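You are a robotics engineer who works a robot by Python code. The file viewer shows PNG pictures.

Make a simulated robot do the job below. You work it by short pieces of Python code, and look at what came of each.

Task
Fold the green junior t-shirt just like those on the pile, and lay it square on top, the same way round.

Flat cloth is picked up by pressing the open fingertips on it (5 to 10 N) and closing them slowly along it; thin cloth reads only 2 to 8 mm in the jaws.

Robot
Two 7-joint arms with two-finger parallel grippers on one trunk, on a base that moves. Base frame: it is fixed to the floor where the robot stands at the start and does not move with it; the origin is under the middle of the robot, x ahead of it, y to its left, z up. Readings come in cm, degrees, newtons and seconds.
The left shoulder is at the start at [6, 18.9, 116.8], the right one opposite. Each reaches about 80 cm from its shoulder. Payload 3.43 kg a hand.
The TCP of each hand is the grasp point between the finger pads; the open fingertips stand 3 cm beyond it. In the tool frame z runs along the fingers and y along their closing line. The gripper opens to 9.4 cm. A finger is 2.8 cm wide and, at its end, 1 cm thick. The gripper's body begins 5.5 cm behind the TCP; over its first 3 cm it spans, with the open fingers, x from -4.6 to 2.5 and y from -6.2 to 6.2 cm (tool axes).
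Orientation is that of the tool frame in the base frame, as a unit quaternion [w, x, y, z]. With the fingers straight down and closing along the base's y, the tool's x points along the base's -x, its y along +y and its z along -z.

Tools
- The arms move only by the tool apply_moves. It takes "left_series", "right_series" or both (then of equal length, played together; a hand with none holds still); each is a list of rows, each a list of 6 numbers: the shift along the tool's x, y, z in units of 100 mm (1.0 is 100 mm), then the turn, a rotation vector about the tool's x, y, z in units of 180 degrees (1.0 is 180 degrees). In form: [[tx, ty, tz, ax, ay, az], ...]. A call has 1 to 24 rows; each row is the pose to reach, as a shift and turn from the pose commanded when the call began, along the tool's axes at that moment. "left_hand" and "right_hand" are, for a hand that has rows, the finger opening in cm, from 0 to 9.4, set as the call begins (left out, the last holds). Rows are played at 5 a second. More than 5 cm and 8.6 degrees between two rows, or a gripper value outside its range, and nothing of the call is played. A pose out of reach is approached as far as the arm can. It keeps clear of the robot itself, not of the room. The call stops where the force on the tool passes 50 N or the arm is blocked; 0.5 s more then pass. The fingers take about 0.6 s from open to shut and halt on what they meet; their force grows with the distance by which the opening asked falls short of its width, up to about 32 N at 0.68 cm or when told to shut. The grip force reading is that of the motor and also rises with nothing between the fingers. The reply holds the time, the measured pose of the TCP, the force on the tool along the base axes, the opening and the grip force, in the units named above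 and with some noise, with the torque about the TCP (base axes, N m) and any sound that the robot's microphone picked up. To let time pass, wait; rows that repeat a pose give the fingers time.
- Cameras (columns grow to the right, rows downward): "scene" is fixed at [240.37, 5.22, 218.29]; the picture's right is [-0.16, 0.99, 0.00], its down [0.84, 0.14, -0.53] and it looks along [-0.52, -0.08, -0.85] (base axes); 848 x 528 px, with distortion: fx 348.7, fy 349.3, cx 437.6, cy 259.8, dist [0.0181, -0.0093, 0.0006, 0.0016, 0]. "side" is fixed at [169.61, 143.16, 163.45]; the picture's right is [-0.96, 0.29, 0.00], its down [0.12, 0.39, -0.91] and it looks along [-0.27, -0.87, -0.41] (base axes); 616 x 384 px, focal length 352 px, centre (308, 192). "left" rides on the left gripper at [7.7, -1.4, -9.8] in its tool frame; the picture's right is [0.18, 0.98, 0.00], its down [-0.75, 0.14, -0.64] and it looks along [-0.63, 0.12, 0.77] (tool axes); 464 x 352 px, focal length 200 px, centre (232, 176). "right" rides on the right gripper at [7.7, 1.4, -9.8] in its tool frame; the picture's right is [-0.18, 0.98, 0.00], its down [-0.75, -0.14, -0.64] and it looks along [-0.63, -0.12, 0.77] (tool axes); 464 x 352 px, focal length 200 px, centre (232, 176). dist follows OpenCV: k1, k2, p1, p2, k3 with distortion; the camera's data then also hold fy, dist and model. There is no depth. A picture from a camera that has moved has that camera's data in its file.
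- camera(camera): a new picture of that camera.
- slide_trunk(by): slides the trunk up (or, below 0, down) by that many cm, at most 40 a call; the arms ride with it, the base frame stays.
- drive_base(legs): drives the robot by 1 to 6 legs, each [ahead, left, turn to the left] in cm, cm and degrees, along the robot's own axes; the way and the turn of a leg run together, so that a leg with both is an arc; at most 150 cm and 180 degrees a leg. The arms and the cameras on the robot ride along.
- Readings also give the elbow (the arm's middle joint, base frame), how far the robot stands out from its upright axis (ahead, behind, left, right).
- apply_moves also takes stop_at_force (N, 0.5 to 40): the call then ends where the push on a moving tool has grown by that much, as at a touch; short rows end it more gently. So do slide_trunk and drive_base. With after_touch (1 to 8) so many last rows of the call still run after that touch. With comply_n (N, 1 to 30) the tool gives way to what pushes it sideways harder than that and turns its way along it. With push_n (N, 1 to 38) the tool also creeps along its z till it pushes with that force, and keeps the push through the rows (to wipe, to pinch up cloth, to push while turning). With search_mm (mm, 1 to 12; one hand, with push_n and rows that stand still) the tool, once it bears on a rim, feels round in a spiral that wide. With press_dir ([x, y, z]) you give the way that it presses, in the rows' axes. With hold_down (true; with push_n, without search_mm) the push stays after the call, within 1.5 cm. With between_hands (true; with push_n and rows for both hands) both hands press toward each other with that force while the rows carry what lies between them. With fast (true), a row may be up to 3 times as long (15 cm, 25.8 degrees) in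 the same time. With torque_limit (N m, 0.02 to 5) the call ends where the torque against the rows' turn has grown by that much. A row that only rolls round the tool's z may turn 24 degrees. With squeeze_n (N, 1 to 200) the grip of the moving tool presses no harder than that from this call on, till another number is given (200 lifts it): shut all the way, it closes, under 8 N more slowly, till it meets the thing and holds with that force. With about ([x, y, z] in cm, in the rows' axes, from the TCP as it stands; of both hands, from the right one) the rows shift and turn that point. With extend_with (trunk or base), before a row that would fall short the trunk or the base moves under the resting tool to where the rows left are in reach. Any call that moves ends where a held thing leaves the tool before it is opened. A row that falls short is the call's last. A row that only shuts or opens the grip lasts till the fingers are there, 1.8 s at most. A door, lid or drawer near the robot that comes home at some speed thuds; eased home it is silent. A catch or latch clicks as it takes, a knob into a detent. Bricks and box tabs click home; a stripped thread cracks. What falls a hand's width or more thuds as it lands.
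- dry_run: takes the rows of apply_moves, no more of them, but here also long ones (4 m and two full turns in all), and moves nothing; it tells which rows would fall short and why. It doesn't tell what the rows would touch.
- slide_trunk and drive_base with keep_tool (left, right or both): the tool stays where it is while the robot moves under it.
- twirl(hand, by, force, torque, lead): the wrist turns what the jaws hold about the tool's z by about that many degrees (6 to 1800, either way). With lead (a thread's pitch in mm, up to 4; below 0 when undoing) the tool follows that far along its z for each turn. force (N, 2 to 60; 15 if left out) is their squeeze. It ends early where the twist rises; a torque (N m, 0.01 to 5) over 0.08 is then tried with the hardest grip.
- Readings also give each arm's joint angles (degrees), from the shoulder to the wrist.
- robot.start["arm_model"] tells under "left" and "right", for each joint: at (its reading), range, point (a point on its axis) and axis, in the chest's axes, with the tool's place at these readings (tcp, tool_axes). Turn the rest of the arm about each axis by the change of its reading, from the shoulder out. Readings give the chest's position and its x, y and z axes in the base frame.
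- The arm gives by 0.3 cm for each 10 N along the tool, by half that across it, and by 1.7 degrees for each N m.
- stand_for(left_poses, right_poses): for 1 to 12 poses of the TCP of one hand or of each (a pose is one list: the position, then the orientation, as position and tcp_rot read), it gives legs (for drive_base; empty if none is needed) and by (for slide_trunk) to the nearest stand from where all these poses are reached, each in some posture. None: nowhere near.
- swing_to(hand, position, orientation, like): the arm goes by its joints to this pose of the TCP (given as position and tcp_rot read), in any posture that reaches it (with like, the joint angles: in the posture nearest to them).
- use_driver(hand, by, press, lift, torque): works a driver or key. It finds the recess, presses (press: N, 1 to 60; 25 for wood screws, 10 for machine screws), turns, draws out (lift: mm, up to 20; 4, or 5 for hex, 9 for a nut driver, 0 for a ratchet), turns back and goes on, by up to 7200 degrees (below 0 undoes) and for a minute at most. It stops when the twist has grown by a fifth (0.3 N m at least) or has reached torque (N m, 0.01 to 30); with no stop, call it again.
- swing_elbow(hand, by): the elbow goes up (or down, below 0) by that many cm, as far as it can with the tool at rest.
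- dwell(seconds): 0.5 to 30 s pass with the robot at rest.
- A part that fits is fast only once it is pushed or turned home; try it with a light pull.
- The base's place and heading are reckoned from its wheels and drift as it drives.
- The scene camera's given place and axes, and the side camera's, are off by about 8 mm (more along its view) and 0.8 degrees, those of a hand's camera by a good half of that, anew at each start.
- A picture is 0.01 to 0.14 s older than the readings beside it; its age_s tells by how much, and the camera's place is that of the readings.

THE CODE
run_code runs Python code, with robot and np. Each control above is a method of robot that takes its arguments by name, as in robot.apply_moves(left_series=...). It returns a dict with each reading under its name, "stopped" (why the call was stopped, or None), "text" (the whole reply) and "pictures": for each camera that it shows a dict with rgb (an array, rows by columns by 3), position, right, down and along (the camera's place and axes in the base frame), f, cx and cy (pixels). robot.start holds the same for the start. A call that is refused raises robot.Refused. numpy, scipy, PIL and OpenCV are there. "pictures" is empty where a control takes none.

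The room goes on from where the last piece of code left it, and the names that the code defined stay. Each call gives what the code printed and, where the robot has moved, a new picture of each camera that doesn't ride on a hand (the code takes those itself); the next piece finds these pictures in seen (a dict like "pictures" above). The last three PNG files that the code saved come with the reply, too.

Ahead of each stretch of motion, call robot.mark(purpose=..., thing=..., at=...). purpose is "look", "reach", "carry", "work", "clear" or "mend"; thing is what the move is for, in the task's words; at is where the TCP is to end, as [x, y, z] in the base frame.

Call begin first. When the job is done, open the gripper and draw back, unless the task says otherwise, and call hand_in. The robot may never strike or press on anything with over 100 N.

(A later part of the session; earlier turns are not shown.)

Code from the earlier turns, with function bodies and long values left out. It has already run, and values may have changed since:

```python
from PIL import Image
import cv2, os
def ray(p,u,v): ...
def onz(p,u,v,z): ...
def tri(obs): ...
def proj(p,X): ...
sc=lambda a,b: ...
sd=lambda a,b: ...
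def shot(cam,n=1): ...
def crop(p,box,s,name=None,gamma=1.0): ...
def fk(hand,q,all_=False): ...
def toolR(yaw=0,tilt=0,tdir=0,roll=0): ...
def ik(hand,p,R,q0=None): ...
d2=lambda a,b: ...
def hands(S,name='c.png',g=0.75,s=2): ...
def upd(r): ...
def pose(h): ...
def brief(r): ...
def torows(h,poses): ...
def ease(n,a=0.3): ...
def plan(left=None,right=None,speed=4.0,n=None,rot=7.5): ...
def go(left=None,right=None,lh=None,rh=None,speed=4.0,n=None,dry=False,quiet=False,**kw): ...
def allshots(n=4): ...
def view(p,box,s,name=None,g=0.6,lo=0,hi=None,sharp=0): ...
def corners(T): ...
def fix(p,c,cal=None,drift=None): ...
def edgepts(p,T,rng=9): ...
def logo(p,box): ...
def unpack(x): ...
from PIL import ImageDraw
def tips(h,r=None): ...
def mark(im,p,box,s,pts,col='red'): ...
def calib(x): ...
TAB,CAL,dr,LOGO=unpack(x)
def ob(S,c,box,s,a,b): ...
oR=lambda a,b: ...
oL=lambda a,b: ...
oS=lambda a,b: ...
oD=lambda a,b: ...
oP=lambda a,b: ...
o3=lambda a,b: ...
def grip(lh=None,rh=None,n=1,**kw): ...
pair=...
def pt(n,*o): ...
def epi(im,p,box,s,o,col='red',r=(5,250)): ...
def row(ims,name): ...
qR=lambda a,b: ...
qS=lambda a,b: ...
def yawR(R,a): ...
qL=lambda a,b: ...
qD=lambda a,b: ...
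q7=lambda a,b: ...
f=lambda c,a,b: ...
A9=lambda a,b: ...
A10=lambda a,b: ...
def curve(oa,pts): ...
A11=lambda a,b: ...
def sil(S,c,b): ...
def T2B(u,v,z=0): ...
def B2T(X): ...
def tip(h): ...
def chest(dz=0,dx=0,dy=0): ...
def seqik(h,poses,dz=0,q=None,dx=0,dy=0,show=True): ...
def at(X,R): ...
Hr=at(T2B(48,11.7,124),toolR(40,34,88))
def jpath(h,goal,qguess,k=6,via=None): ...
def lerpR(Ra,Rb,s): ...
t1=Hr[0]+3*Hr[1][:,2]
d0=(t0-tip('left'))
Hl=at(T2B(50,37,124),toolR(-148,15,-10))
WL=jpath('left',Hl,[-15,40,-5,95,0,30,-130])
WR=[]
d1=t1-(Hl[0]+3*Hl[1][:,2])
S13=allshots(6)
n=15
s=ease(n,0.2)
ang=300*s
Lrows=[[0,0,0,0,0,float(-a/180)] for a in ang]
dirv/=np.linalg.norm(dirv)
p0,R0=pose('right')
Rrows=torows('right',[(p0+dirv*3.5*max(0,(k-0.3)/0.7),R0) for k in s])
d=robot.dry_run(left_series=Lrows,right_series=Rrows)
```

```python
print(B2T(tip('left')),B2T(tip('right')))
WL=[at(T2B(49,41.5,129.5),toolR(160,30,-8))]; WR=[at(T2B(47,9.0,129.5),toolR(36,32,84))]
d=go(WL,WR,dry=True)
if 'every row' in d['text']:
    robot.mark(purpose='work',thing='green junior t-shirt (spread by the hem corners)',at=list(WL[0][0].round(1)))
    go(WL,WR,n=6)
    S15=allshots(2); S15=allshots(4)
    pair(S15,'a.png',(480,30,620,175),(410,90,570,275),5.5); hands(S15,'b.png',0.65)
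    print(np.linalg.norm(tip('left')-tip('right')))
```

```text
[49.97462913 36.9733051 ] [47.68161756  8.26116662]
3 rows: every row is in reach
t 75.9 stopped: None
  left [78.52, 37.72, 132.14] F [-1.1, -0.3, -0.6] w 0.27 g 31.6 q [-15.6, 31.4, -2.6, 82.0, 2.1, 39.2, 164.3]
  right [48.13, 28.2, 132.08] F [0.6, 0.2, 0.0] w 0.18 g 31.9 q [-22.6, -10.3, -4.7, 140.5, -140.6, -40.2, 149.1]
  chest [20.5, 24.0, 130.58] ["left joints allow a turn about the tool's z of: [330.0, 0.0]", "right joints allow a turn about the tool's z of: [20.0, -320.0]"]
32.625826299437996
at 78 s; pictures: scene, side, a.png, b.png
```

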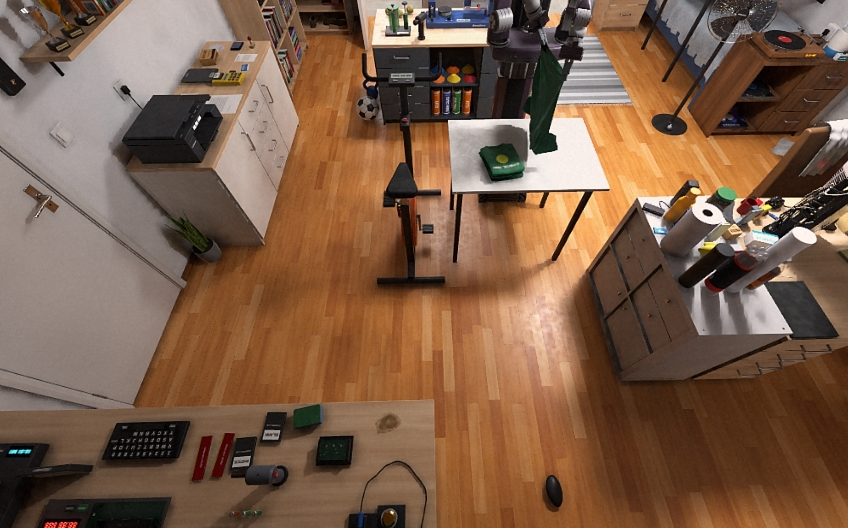

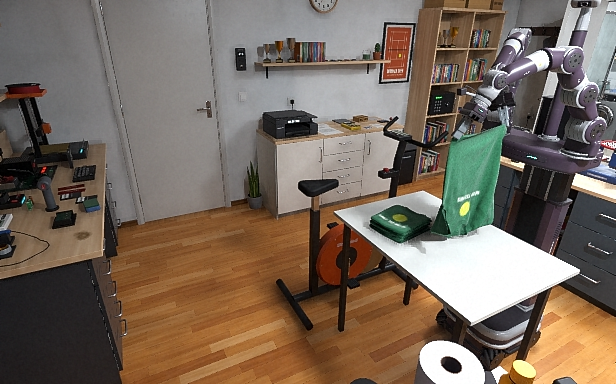

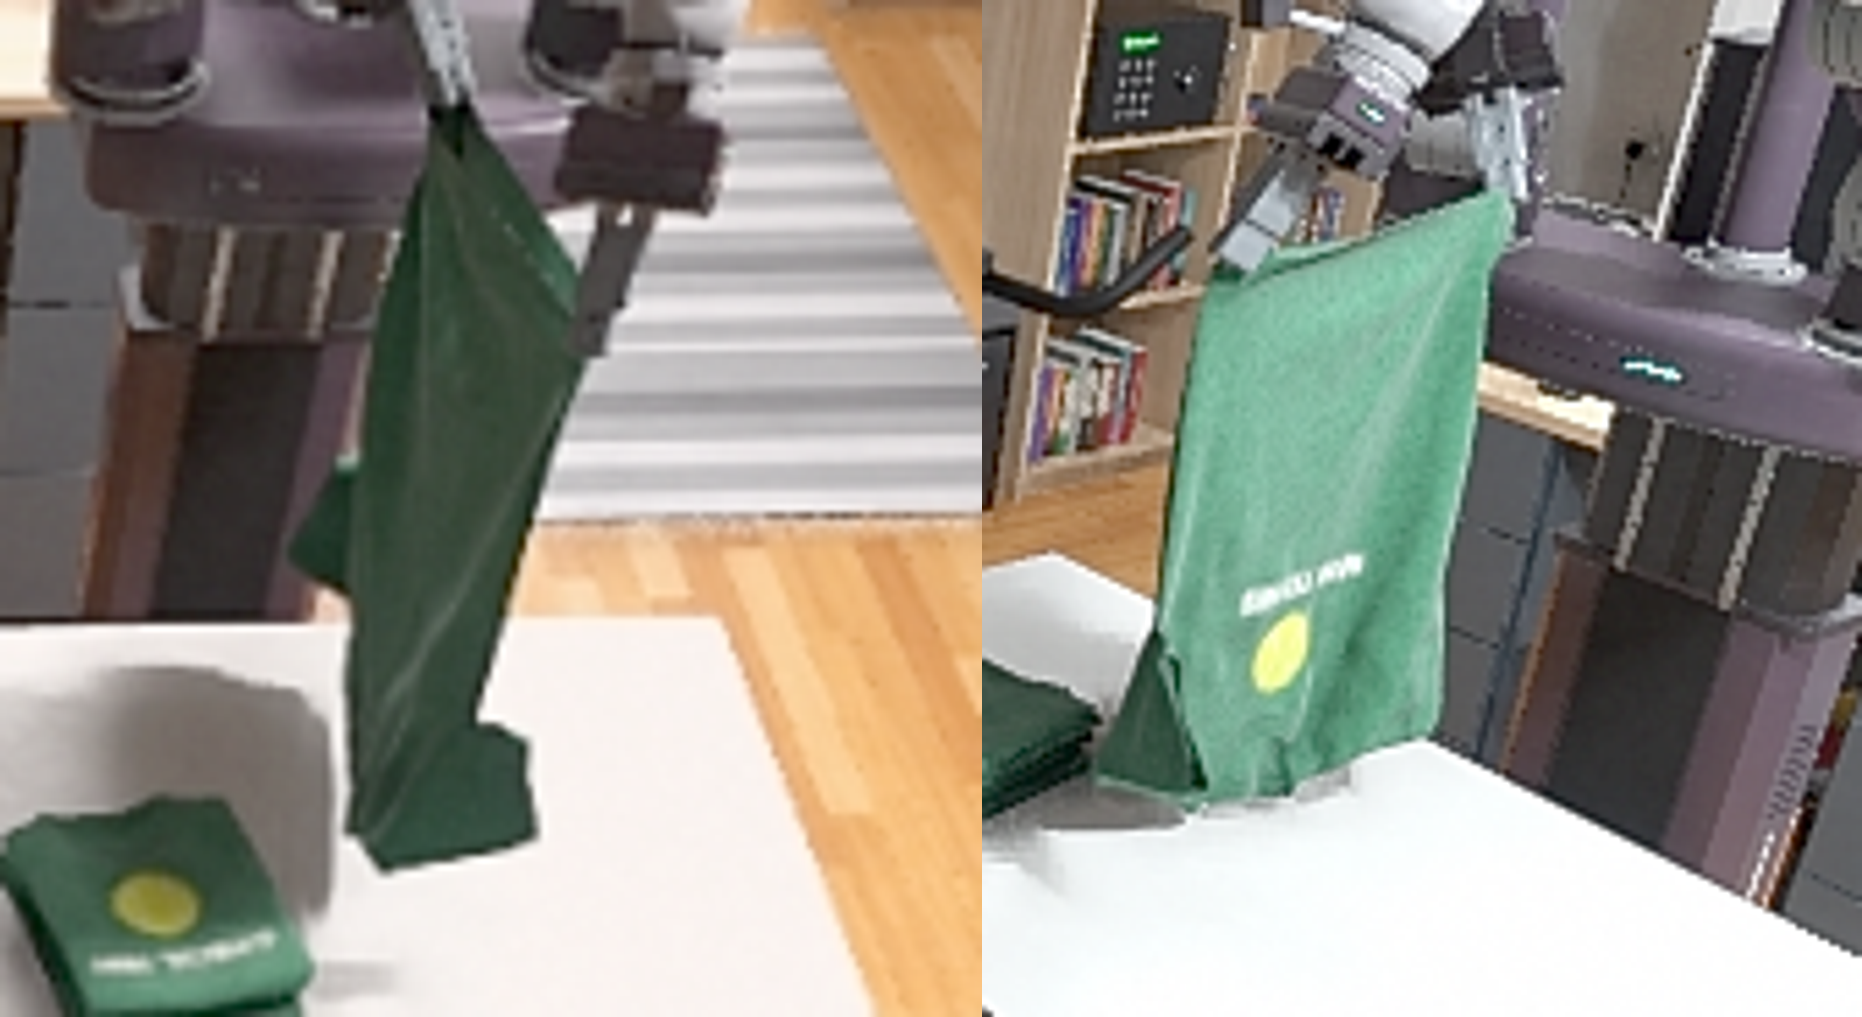

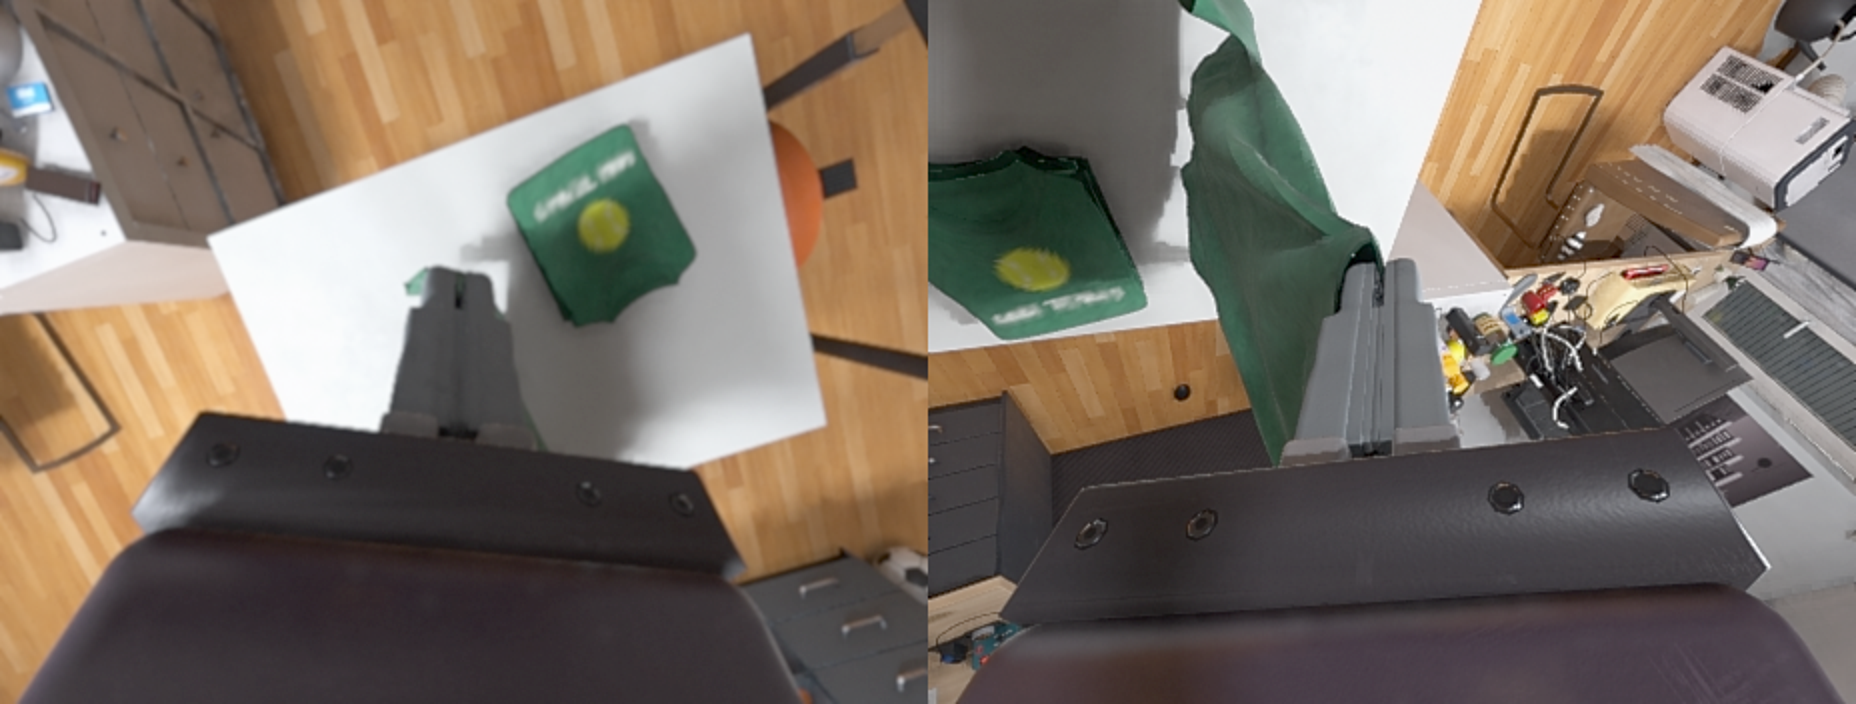

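```python
S15=allshots(8)
def onplane(p,u,v,X0,n):
    o,d=ray(p,u,v); return o+d*((X0-o)@n)/(d@n)
n_=np.cross(tip('left')-tip('right'),[0,0,1.]); n_/=np.linalg.norm(n_)
pS=fix(S15['side'],'side'); lgc=logo(S15['side'],(455,198,473,220))
for nm,uv in [('logo',lgc),('neck1',(410+(1290-982)/5.5,90+795/5.5)),('neck2',(410+(1362-982)/5.5,90+758/5.5)),('hemmid',(410+(1380-982)/5.5,90+232/5.5))]:
    X=onplane(pS,*uv,tip('left'),n_); print(nm,X.round(1),B2T(X).round(1))
s1=lambda a,b:(fix(S15['scene'],'scene'),480+a/7.017,30+b/7.017); s2=lambda a,b:(pS,410+(a-982)/5.5,90+b/5.5)
for nm,o in [('far sleeve low',(s1(538,838),s2(1205,795))),('far sleeve high',(s1(528,742),s2(1170,655))),('far shoulder',(s1(382,868),s2(1097,780))),('armpit',(s1(478,722),s2(1160,628)))]:
    X=pt(nm,*o); print('   ',B2T(X).round(1))
row([view(S15['side'],(425,110,515,245),9,None,0.9,hi=200)],'a.png')
```

```text
logo [65.2 33.9 96. ] [48.1 26.3]
neck1 [60.1 32.7 81.7] [47.8 21.1]
neck2 [51.3 30.5 82.7] [47.2 12.1]
hemmid [ 64.7  33.8 129.4] [48.1 25.9]
far sleeve low [80.3 45.3 92.3] [0.13, 0.13]
    [56.7 43.2]
far sleeve high [ 82.5  41.7 102.1] [0.03, 0.03]
    [52.7 44.7]
far shoulder [80.7 34.6 87.7] [0.23, 0.23]
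    [46.  41.8]
armpit [ 80.8  38.1 102.2] [0.12, 0.12]
    [49.5 42.4]
a.png [810]
at 78 s; pictures: a.png
```

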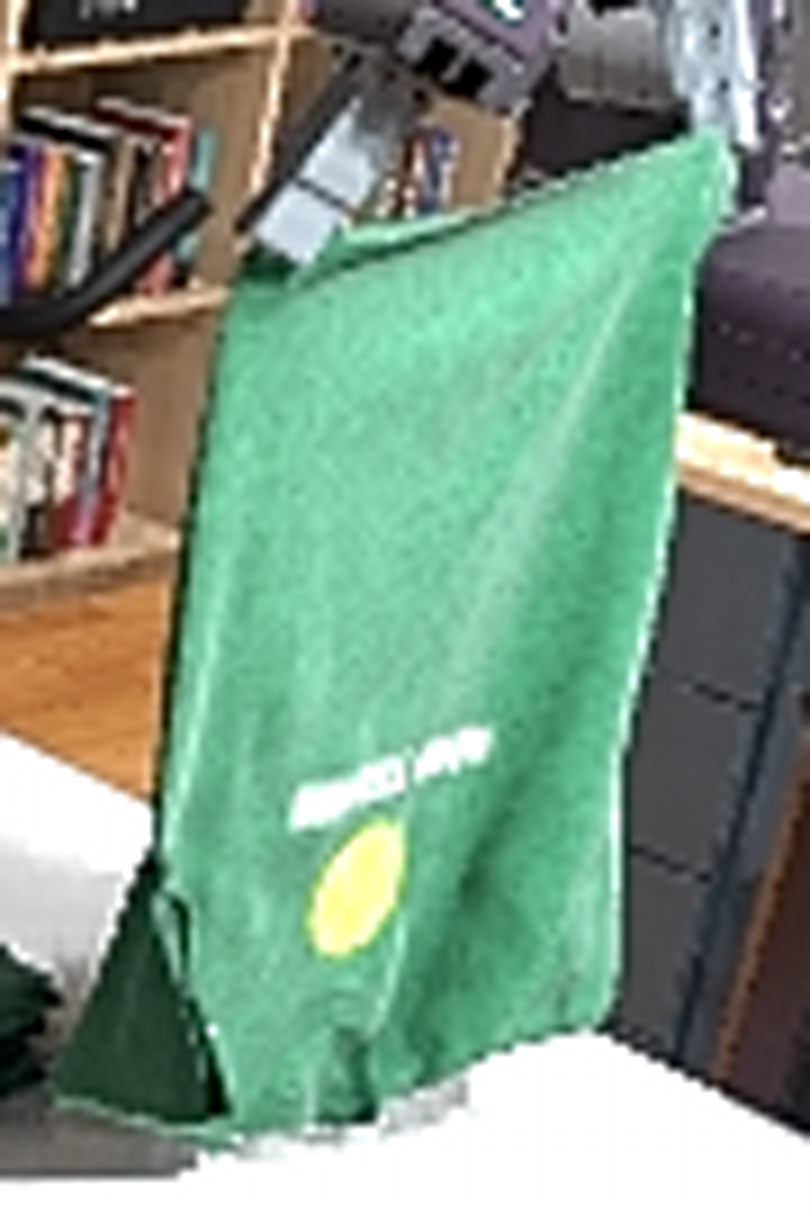

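```python
LP=[(43.5,46.0,127,160,36,-12),(46,45.8,120,163,32,-8),(55,43.5,109,170,24,3),(69,42,96,180,20,18),(81,41.5,85.5,188,22,28),(85,41.5,81.8,190,24,30)]
RP=[(37,14.1,127,34,30,78),(40,13.8,120,34,28,80),(50,11.3,109,32,28,84),(65,9.7,96,30,28,88),(78.5,9.0,85.5,28,32,90),(83.5,8.95,81.8,28,34,90)]
mk=lambda PP:[at(T2B(u,v,z),toolR(y,t,d)) for u,v,z,y,t,d in PP]
WL,WR=mk(LP),mk(RP)
o=plan(WL,WR,speed=3.6); print([round(float(np.linalg.norm(a[0]+3*a[1][:,2]-b[0]-3*b[1][:,2])),1) for a,b in zip(o['left'],o['right'])])
d=go(WL,WR,dry=True,speed=3.6)
```

```text
[32.6, 32.5, 32.5, 32.5, 32.5, 32.6, 32.5, 32.6, 32.6, 32.6, 32.6, 32.6, 32.6, 32.6, 32.6, 32.6, 32.6, 32.6, 32.6, 32.6, 32.6, 32.6, 32.6, 32.6, 32.6, 32.6]
26 rows: right hand would fall short: row 23, 24 (row 23: the arm would meet the robot's body; short by 1.7 cm and 1.0 degrees; the last pose is in reach with the trunk moved by -5.0 cm; with extend_with the robot looks for a place from which the rows are in reach)
at 78 s; pictures: scene, side
```

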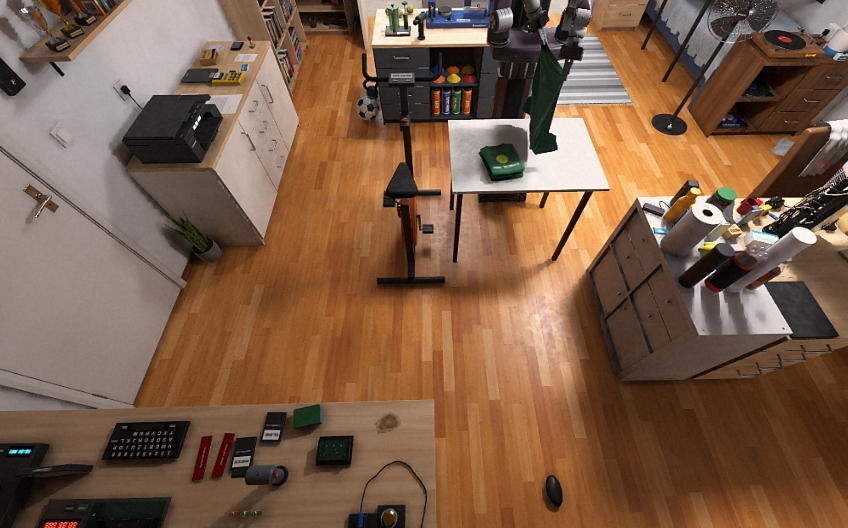

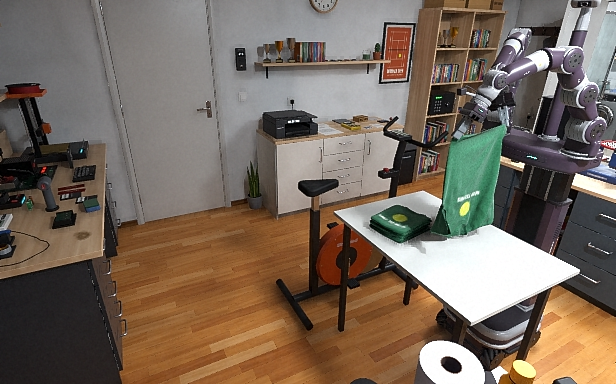

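```python
LP1=LP[:3]+[(67,42.2,101,178,20,16)]; RP1=RP[:3]+[(63,9.9,101,30,28,88)]
WL,WR=mk(LP1),mk(RP1)
robot.mark(purpose='work',thing='green junior t-shirt (lay it flat, print down)',at=list(WL[-1][0].round(1)))
go(WL,WR,speed=3.4)
S16=allshots(4)
pair(S16,'a.png',(480,70,620,190),(410,140,570,290),6); hands(S16,'b.png',0.65)
```

```text
t 82.8 stopped: None
  left [76.61, 55.07, 103.74] F [-0.7, -0.4, 0.2] w 0.27 g 31.3 q [1.4, 58.5, 2.5, 83.7, -5.4, 15.0, 171.1]
  right [46.23, 44.43, 103.63] F [0.2, 0.0, 0.4] w 0.18 g 31.8 q [-50.2, 18.9, 53.8, 90.4, -56.5, -15.2, 88.8]
  chest [20.55, 24.14, 130.23] ["left joints allow a turn about the tool's z of: [340.0, 0.0]", "right joints allow a turn about the tool's z of: [100.0, -330.0]"]
at 83 s; pictures: scene, side, b.png
```

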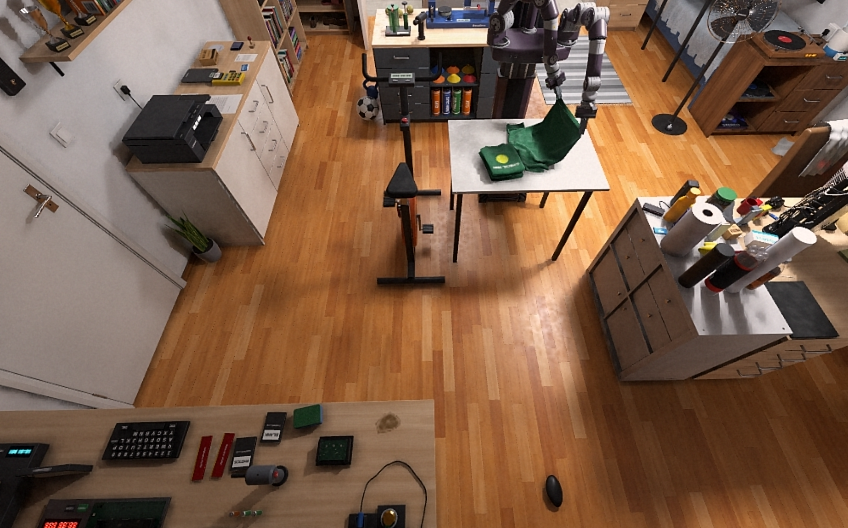

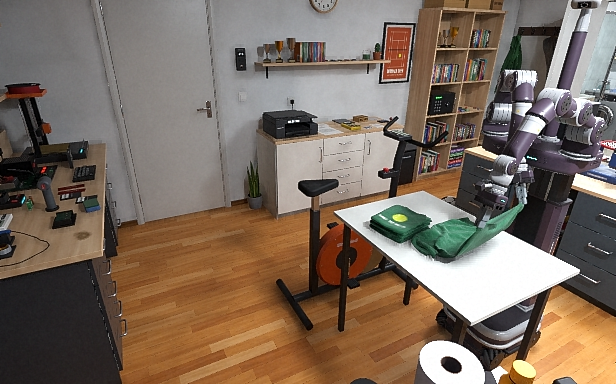

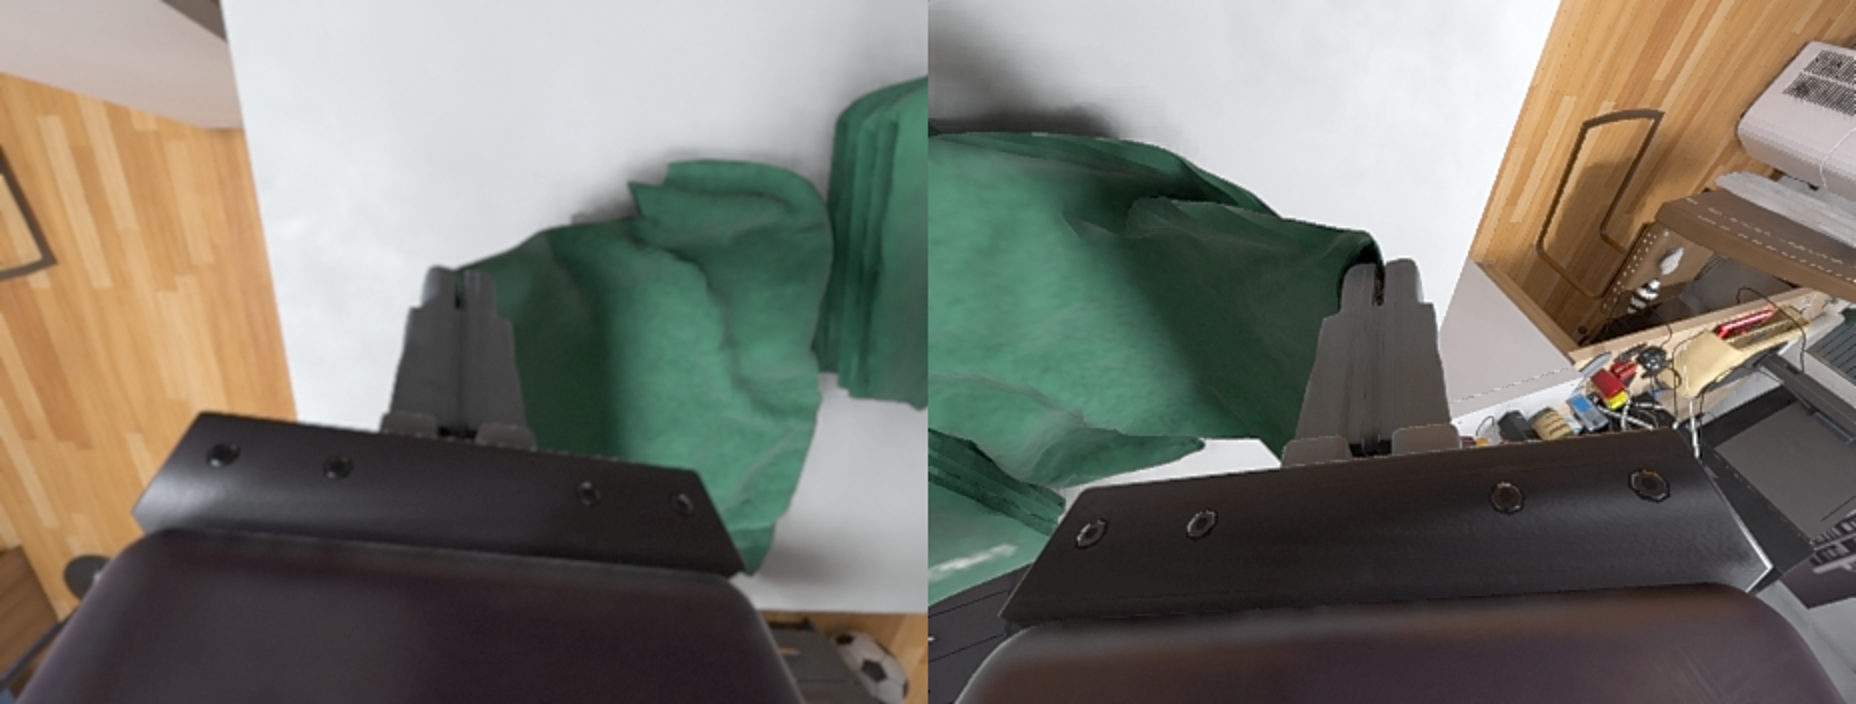

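```python
def top(S,c,z=80.7,ur=(10,92),vr=(-6,64),s=12,g=0.75,hi=200,grid=True,sharp=0):
    """top view as the robot sees it: far is up, left is left"""
    p=fix(S[c],c); U,V=np.meshgrid(np.arange(ur[1],ur[0],-1/s),np.arange(vr[1],vr[0],-1/s))
    a=np.radians(TAB[2]); X=np.stack([TAB[0]+V*np.cos(a)-U*np.sin(a),TAB[1]+V*np.sin(a)+U*np.cos(a),np.full_like(U,z)],-1)
    uv=proj(p,X).astype(np.float32)-0.5; uv[(X-p['position'])@p['along']<1]=-10
    src=p['rgb'].astype(np.float32)
    if sharp: src=src+sharp*(src-cv2.GaussianBlur(src,(0,0),1.2))
    im=cv2.remap(src,uv[...,0],uv[...,1],cv2.INTER_CUBIC); im=Image.fromarray((255*np.clip(im/hi,0,1)**g).astype(np.uint8))
    if grid:
        d=ImageDraw.Draw(im)
        for u in range(int(np.ceil(ur[0]/5))*5,int(ur[1])+1,5):
            d.text(((ur[1]-u)*s-5,1),str(u),fill='red')
            for v in range(int(np.ceil(vr[0]/5))*5,int(vr[1])+1,5):
                x,y=(ur[1]-u)*s,(vr[1]-v)*s; d.line([x-2,y,x+2,y],fill='red'); d.line([x,y-2,x,y+2],fill='red')
        for v in range(int(np.ceil(vr[0]/5))*5,int(vr[1])+1,5): d.text((1,(vr[1]-v)*s-5),str(v),fill='red')
    return im
S16=allshots(8)
row([top(S16,c,81.5,(25,80),(-4,58),12,hi=170,sharp=k) for c,k in (('scene',0.5),('left',1))],'a.png')
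row([view(S16['side'],(400,195,530,270),10,None,0.8,hi=170)],'b.png')
view(S16['scene'],(495,95,595,180),12,'c.png',0.8,hi=150,sharp=0.5)
```

```text
a.png [660, 660]
b.png [1300]
at 83 s; pictures: a.png, b.png, c.png
```

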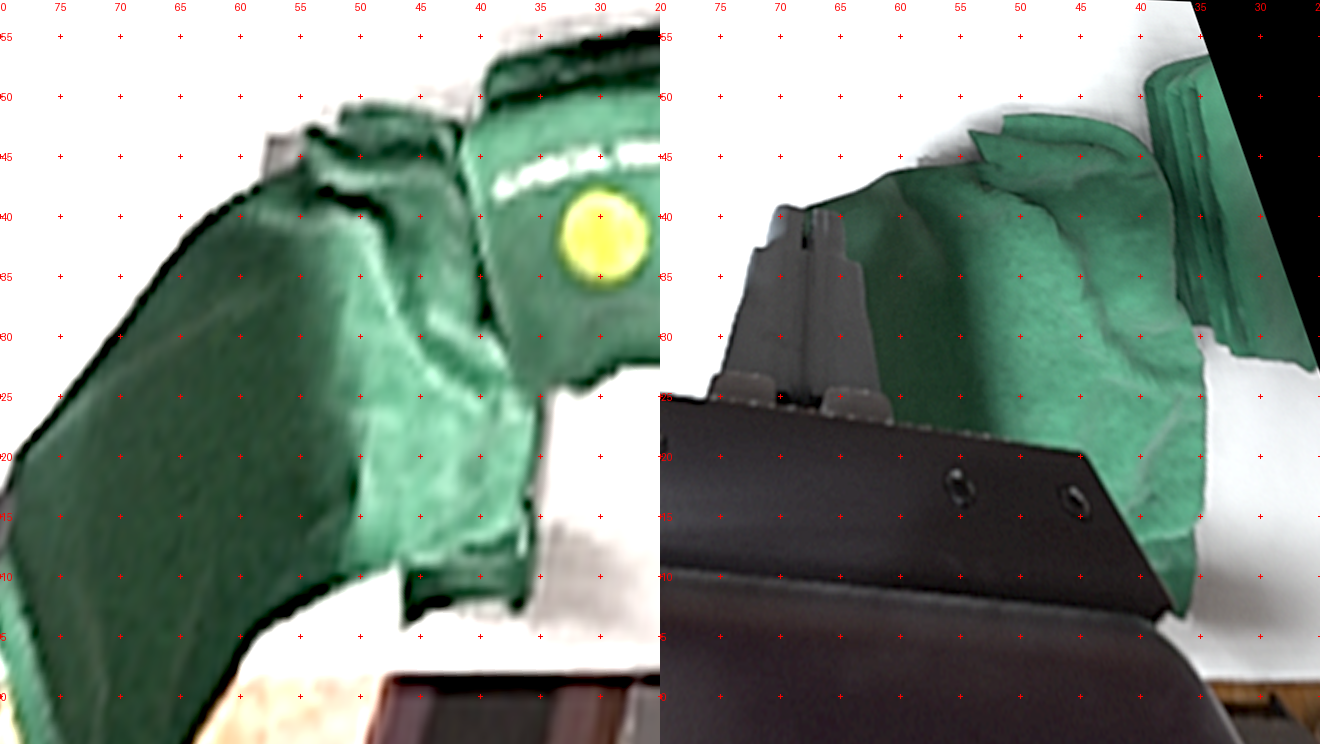

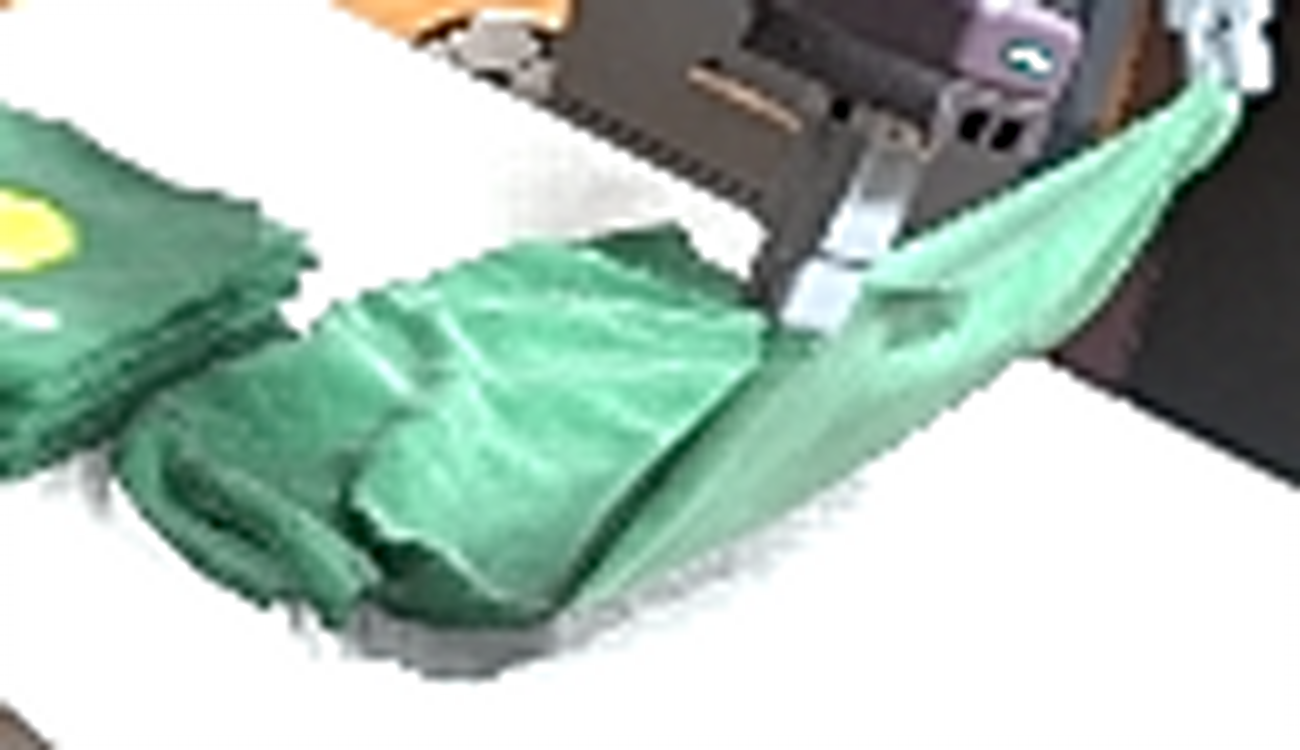

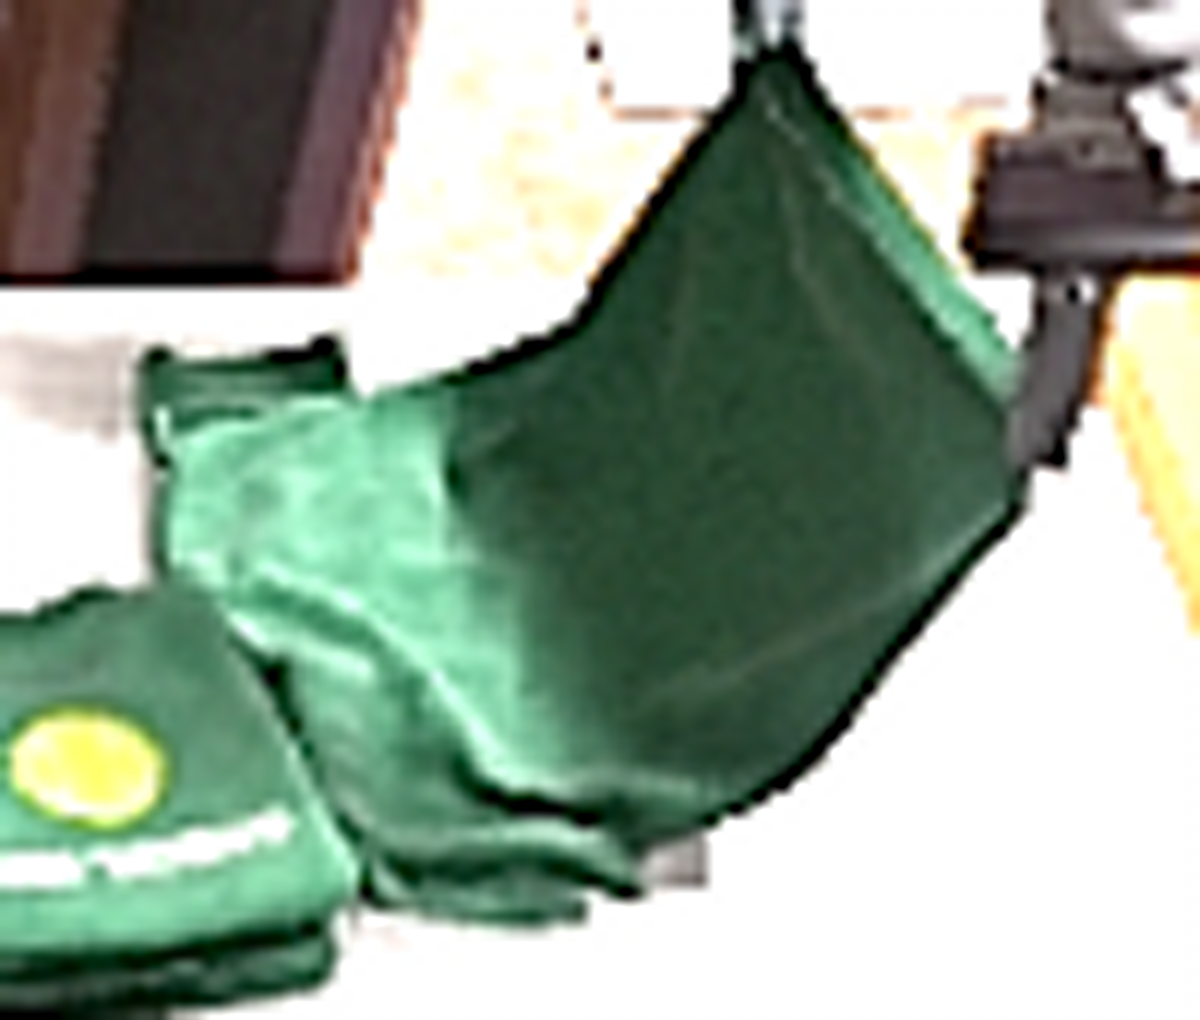

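```python
WL,WR=mk([(76,41.7,97.5,184,20,24),(85,41.3,94,188,24,30)]),mk([(73.5,9.2,97.5,29,31,90),(83.5,8.8,94,28,35,90)])
d=go(WL,WR,dry=True,speed=3)
if 'every row' in d['text']:
    robot.mark(purpose='work',thing='green junior t-shirt (lay it flat, print down)',at=list(T2B(85,41.5,84.5).round(1)))
    go(WL,WR,speed=3)
    r=upd(robot.slide_trunk(by=-9)); brief(r)
    S17=allshots(5)
    row([top(S17,c,81.5,(25,92),(-4,58),12,hi=170,sharp=k) for c,k in (('scene',0.5),('left',1))],'a.png')
    row([view(S17['side'],(400,195,560,285),9,None,0.8,hi=170)],'b.png'); hands(S17,'c.png',0.65)
```

```text
9 rows: every row is in reach
t 86.2 stopped: None
  left [72.23, 72.17, 96.74] F [-0.4, -0.3, 0.2] w 0.27 g 31.2 q [19.9, 69.7, 4.4, 73.8, -2.0, 8.1, 160.2]
  right [41.65, 63.92, 96.48] F [0.0, 0.0, 0.6] w 0.18 g 32.3 q [-65.2, 65.7, 17.7, 66.8, -63.7, -9.4, 113.1]
  chest [20.5, 24.29, 130.22] ["left joints allow a turn about the tool's z of: [330.0, -10.0]", "right joints allow a turn about the tool's z of: [20.0, -360.0]"]
t 88.0 stopped: None
  left [72.24, 72.16, 87.81] F [-0.6, -0.1, 0.2] w 0.27 g 31.6 q [19.9, 70.0, 3.9, 74.0, -2.0, 8.2, 160.2]
  right [41.62, 63.82, 87.54] F [0.0, 0.1, 0.5] w 0.18 g 31.9 q [-65.2, 64.2, 20.8, 64.8, -65.8, -9.2, 115.2]
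  chest [20.49, 24.24, 121.3] []
a.png [804, 804]
b.png [1440]
at 88 s; pictures: scene, side, a.png, b.png, c.png
```

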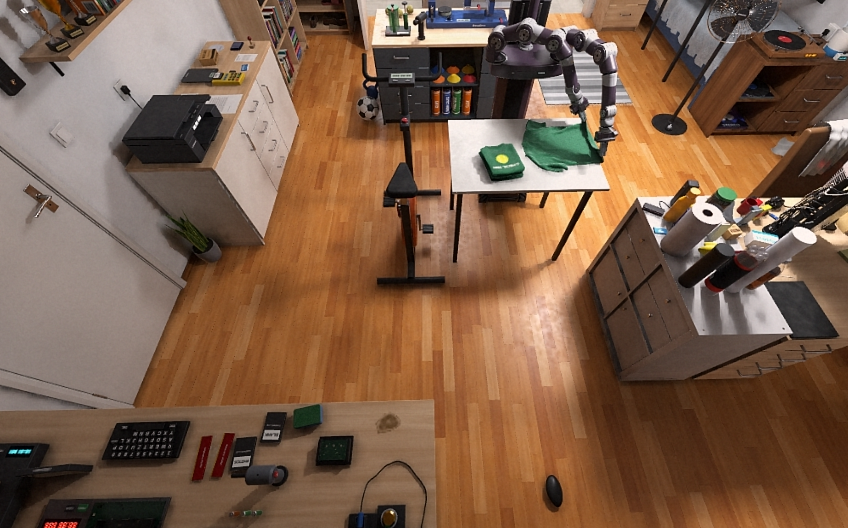

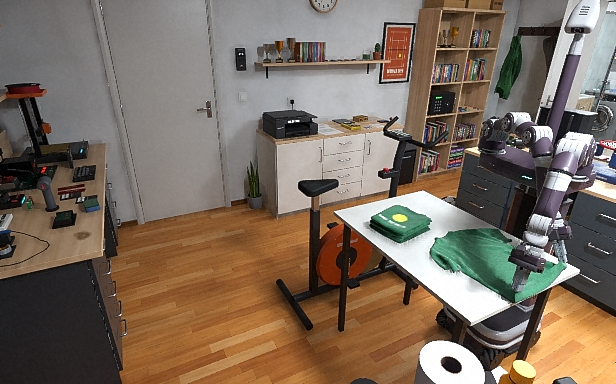

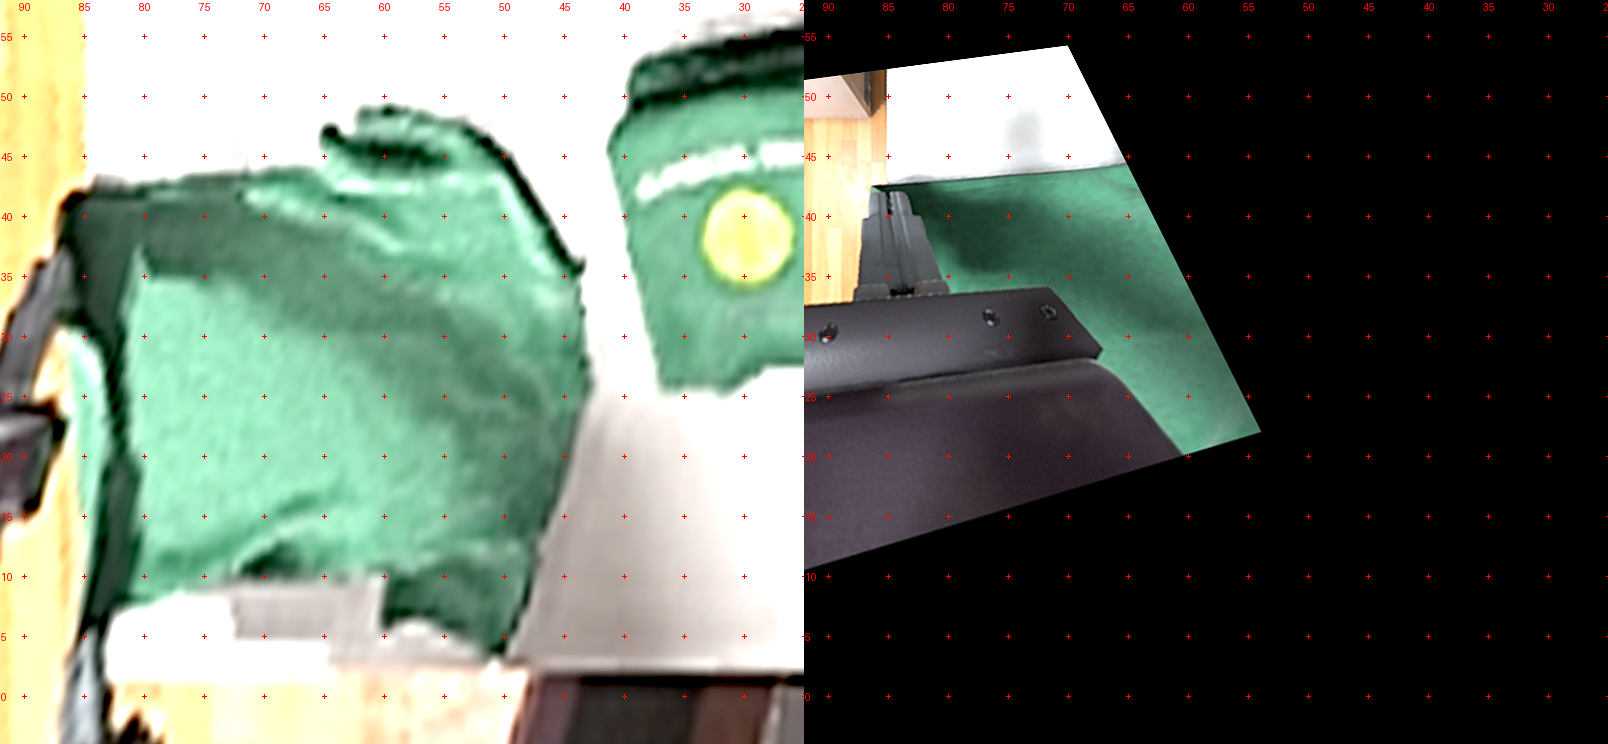

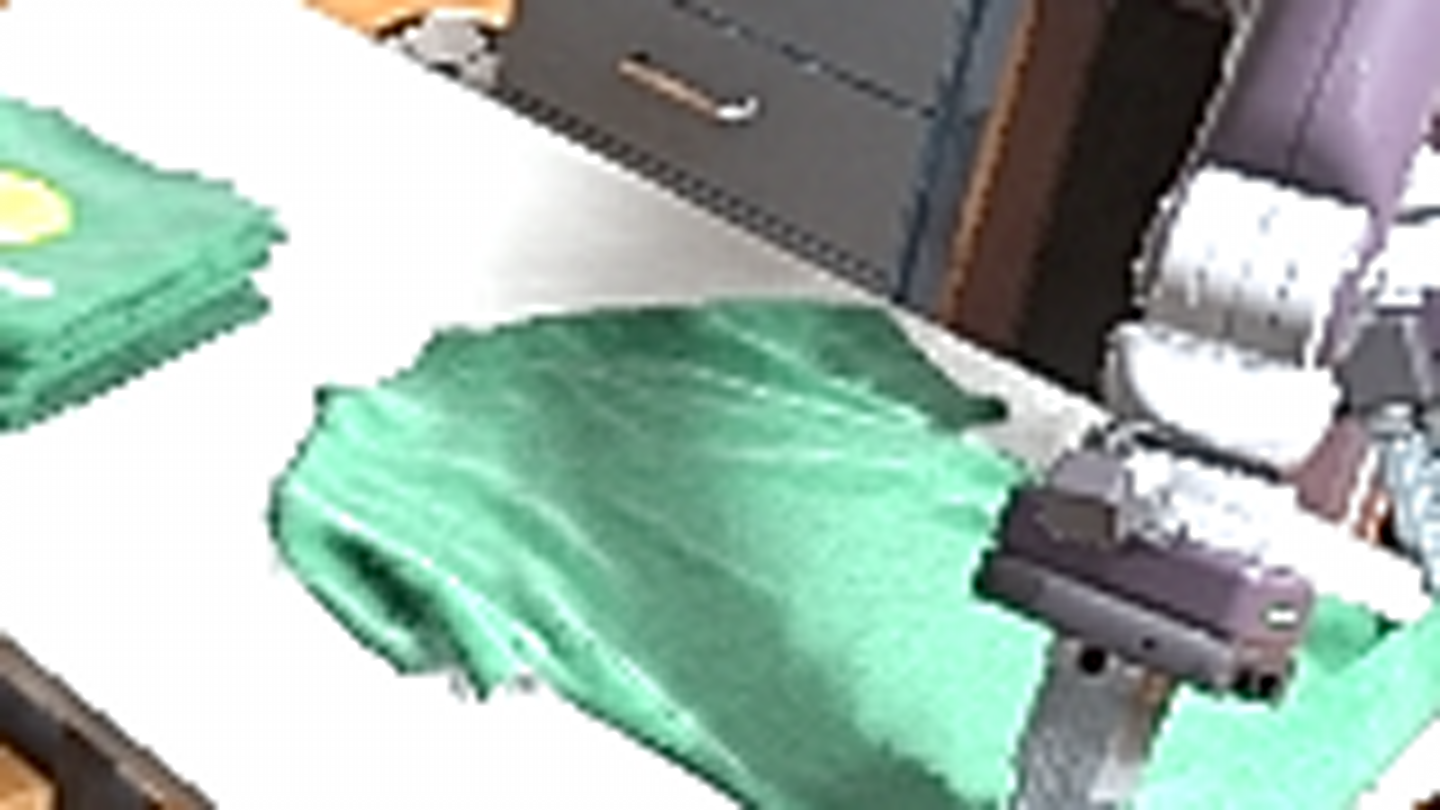

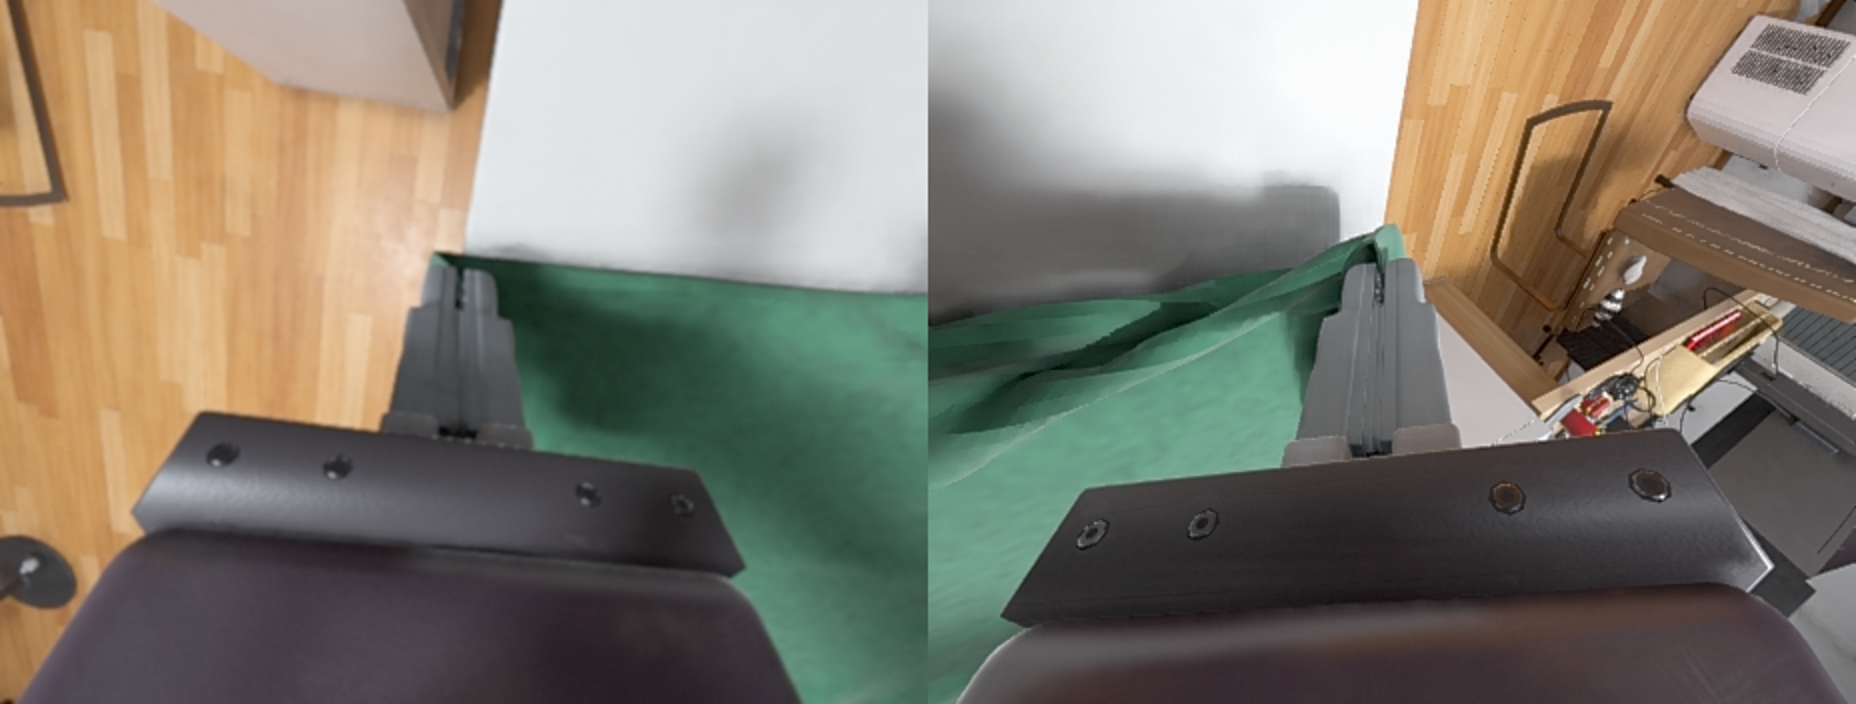

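```python
WL,WR=mk([(86.8,41.3,82.2,188,20,34)]),mk([(85.3,8.8,82.2,26,34,92)])
d=go(WL,WR,dry=True,n=3)
if 'every row' in d['text']:
    robot.mark(purpose='work',thing='green junior t-shirt (lay it flat, print down)',at=list(WL[0][0].round(1)))
    go(WL,WR,n=3)
    robot.mark(purpose='clear',thing='hem of the green junior t-shirt',at=list((WL[0][0]+[0,0,8]).round(1)))
    W={h:[(pose(h)[0]-0.4*pose(h)[1][:,2],None),(pose(h)[0]-4*pose(h)[1][:,2]+[0,0,4.5],None)] for h in ('left','right')}
    a={h+'_series':torows(h,[(pose(h)[0]+k*(W[h][1][0]-pose(h)[0]),pose(h)[1]) for k in (0,0.05,0.3,0.65,1)]) for h in W}
    r=upd(robot.apply_moves(left_hand=3.0,right_hand=3.0,**a)); brief(r)
    S18=allshots(5)
    row([top(S18,c,81,(25,92),(-4,58),12,hi=170,sharp=k) for c,k in (('scene',0.5),('side',0))],'a.png'); hands(S18,'c.png',0.65)
```

```text
3 rows: every row is in reach
t 89.6 stopped: None
  left [72.29, 74.1, 84.96] F [-0.3, -0.5, 0.5] w 0.27 g 31.5 q [21.3, 78.3, 1.1, 64.0, -3.4, 16.6, 159.9]
  right [41.43, 65.87, 84.66] F [-0.2, 0.0, 0.4] w 0.18 g 32.7 q [-65.7, 81.1, -0.1, 66.9, -82.5, -9.1, 134.7]
  chest [20.5, 24.26, 121.3] ["left joints allow a turn about the tool's z of: [40.0, -10.0]", "right joints allow a turn about the tool's z of: [20.0, -260.0]"]
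t 91.7 stopped: None
  left [71.14, 73.31, 93.2] F [-0.5, -0.5, 0.3] w 2.97 g 0.0 q [21.2, 62.9, 2.7, 76.5, -3.1, 17.8, 159.7]
  right [41.54, 63.62, 92.52] F [-0.3, 0.3, 0.5] w 3.0 g 0.1 q [-64.9, 63.3, 5.0, 80.9, -76.5, -9.7, 128.0]
  chest [20.51, 24.27, 121.3] ["left joints allow a turn about the tool's z of: [330.0, -10.0]", "right joints allow a turn about the tool's z of: [50.0, -360.0]", 'the right forearm leant on something, up to 5 N']
a.png [804, 804]
at 92 s; pictures: scene, side, a.png, c.png
```

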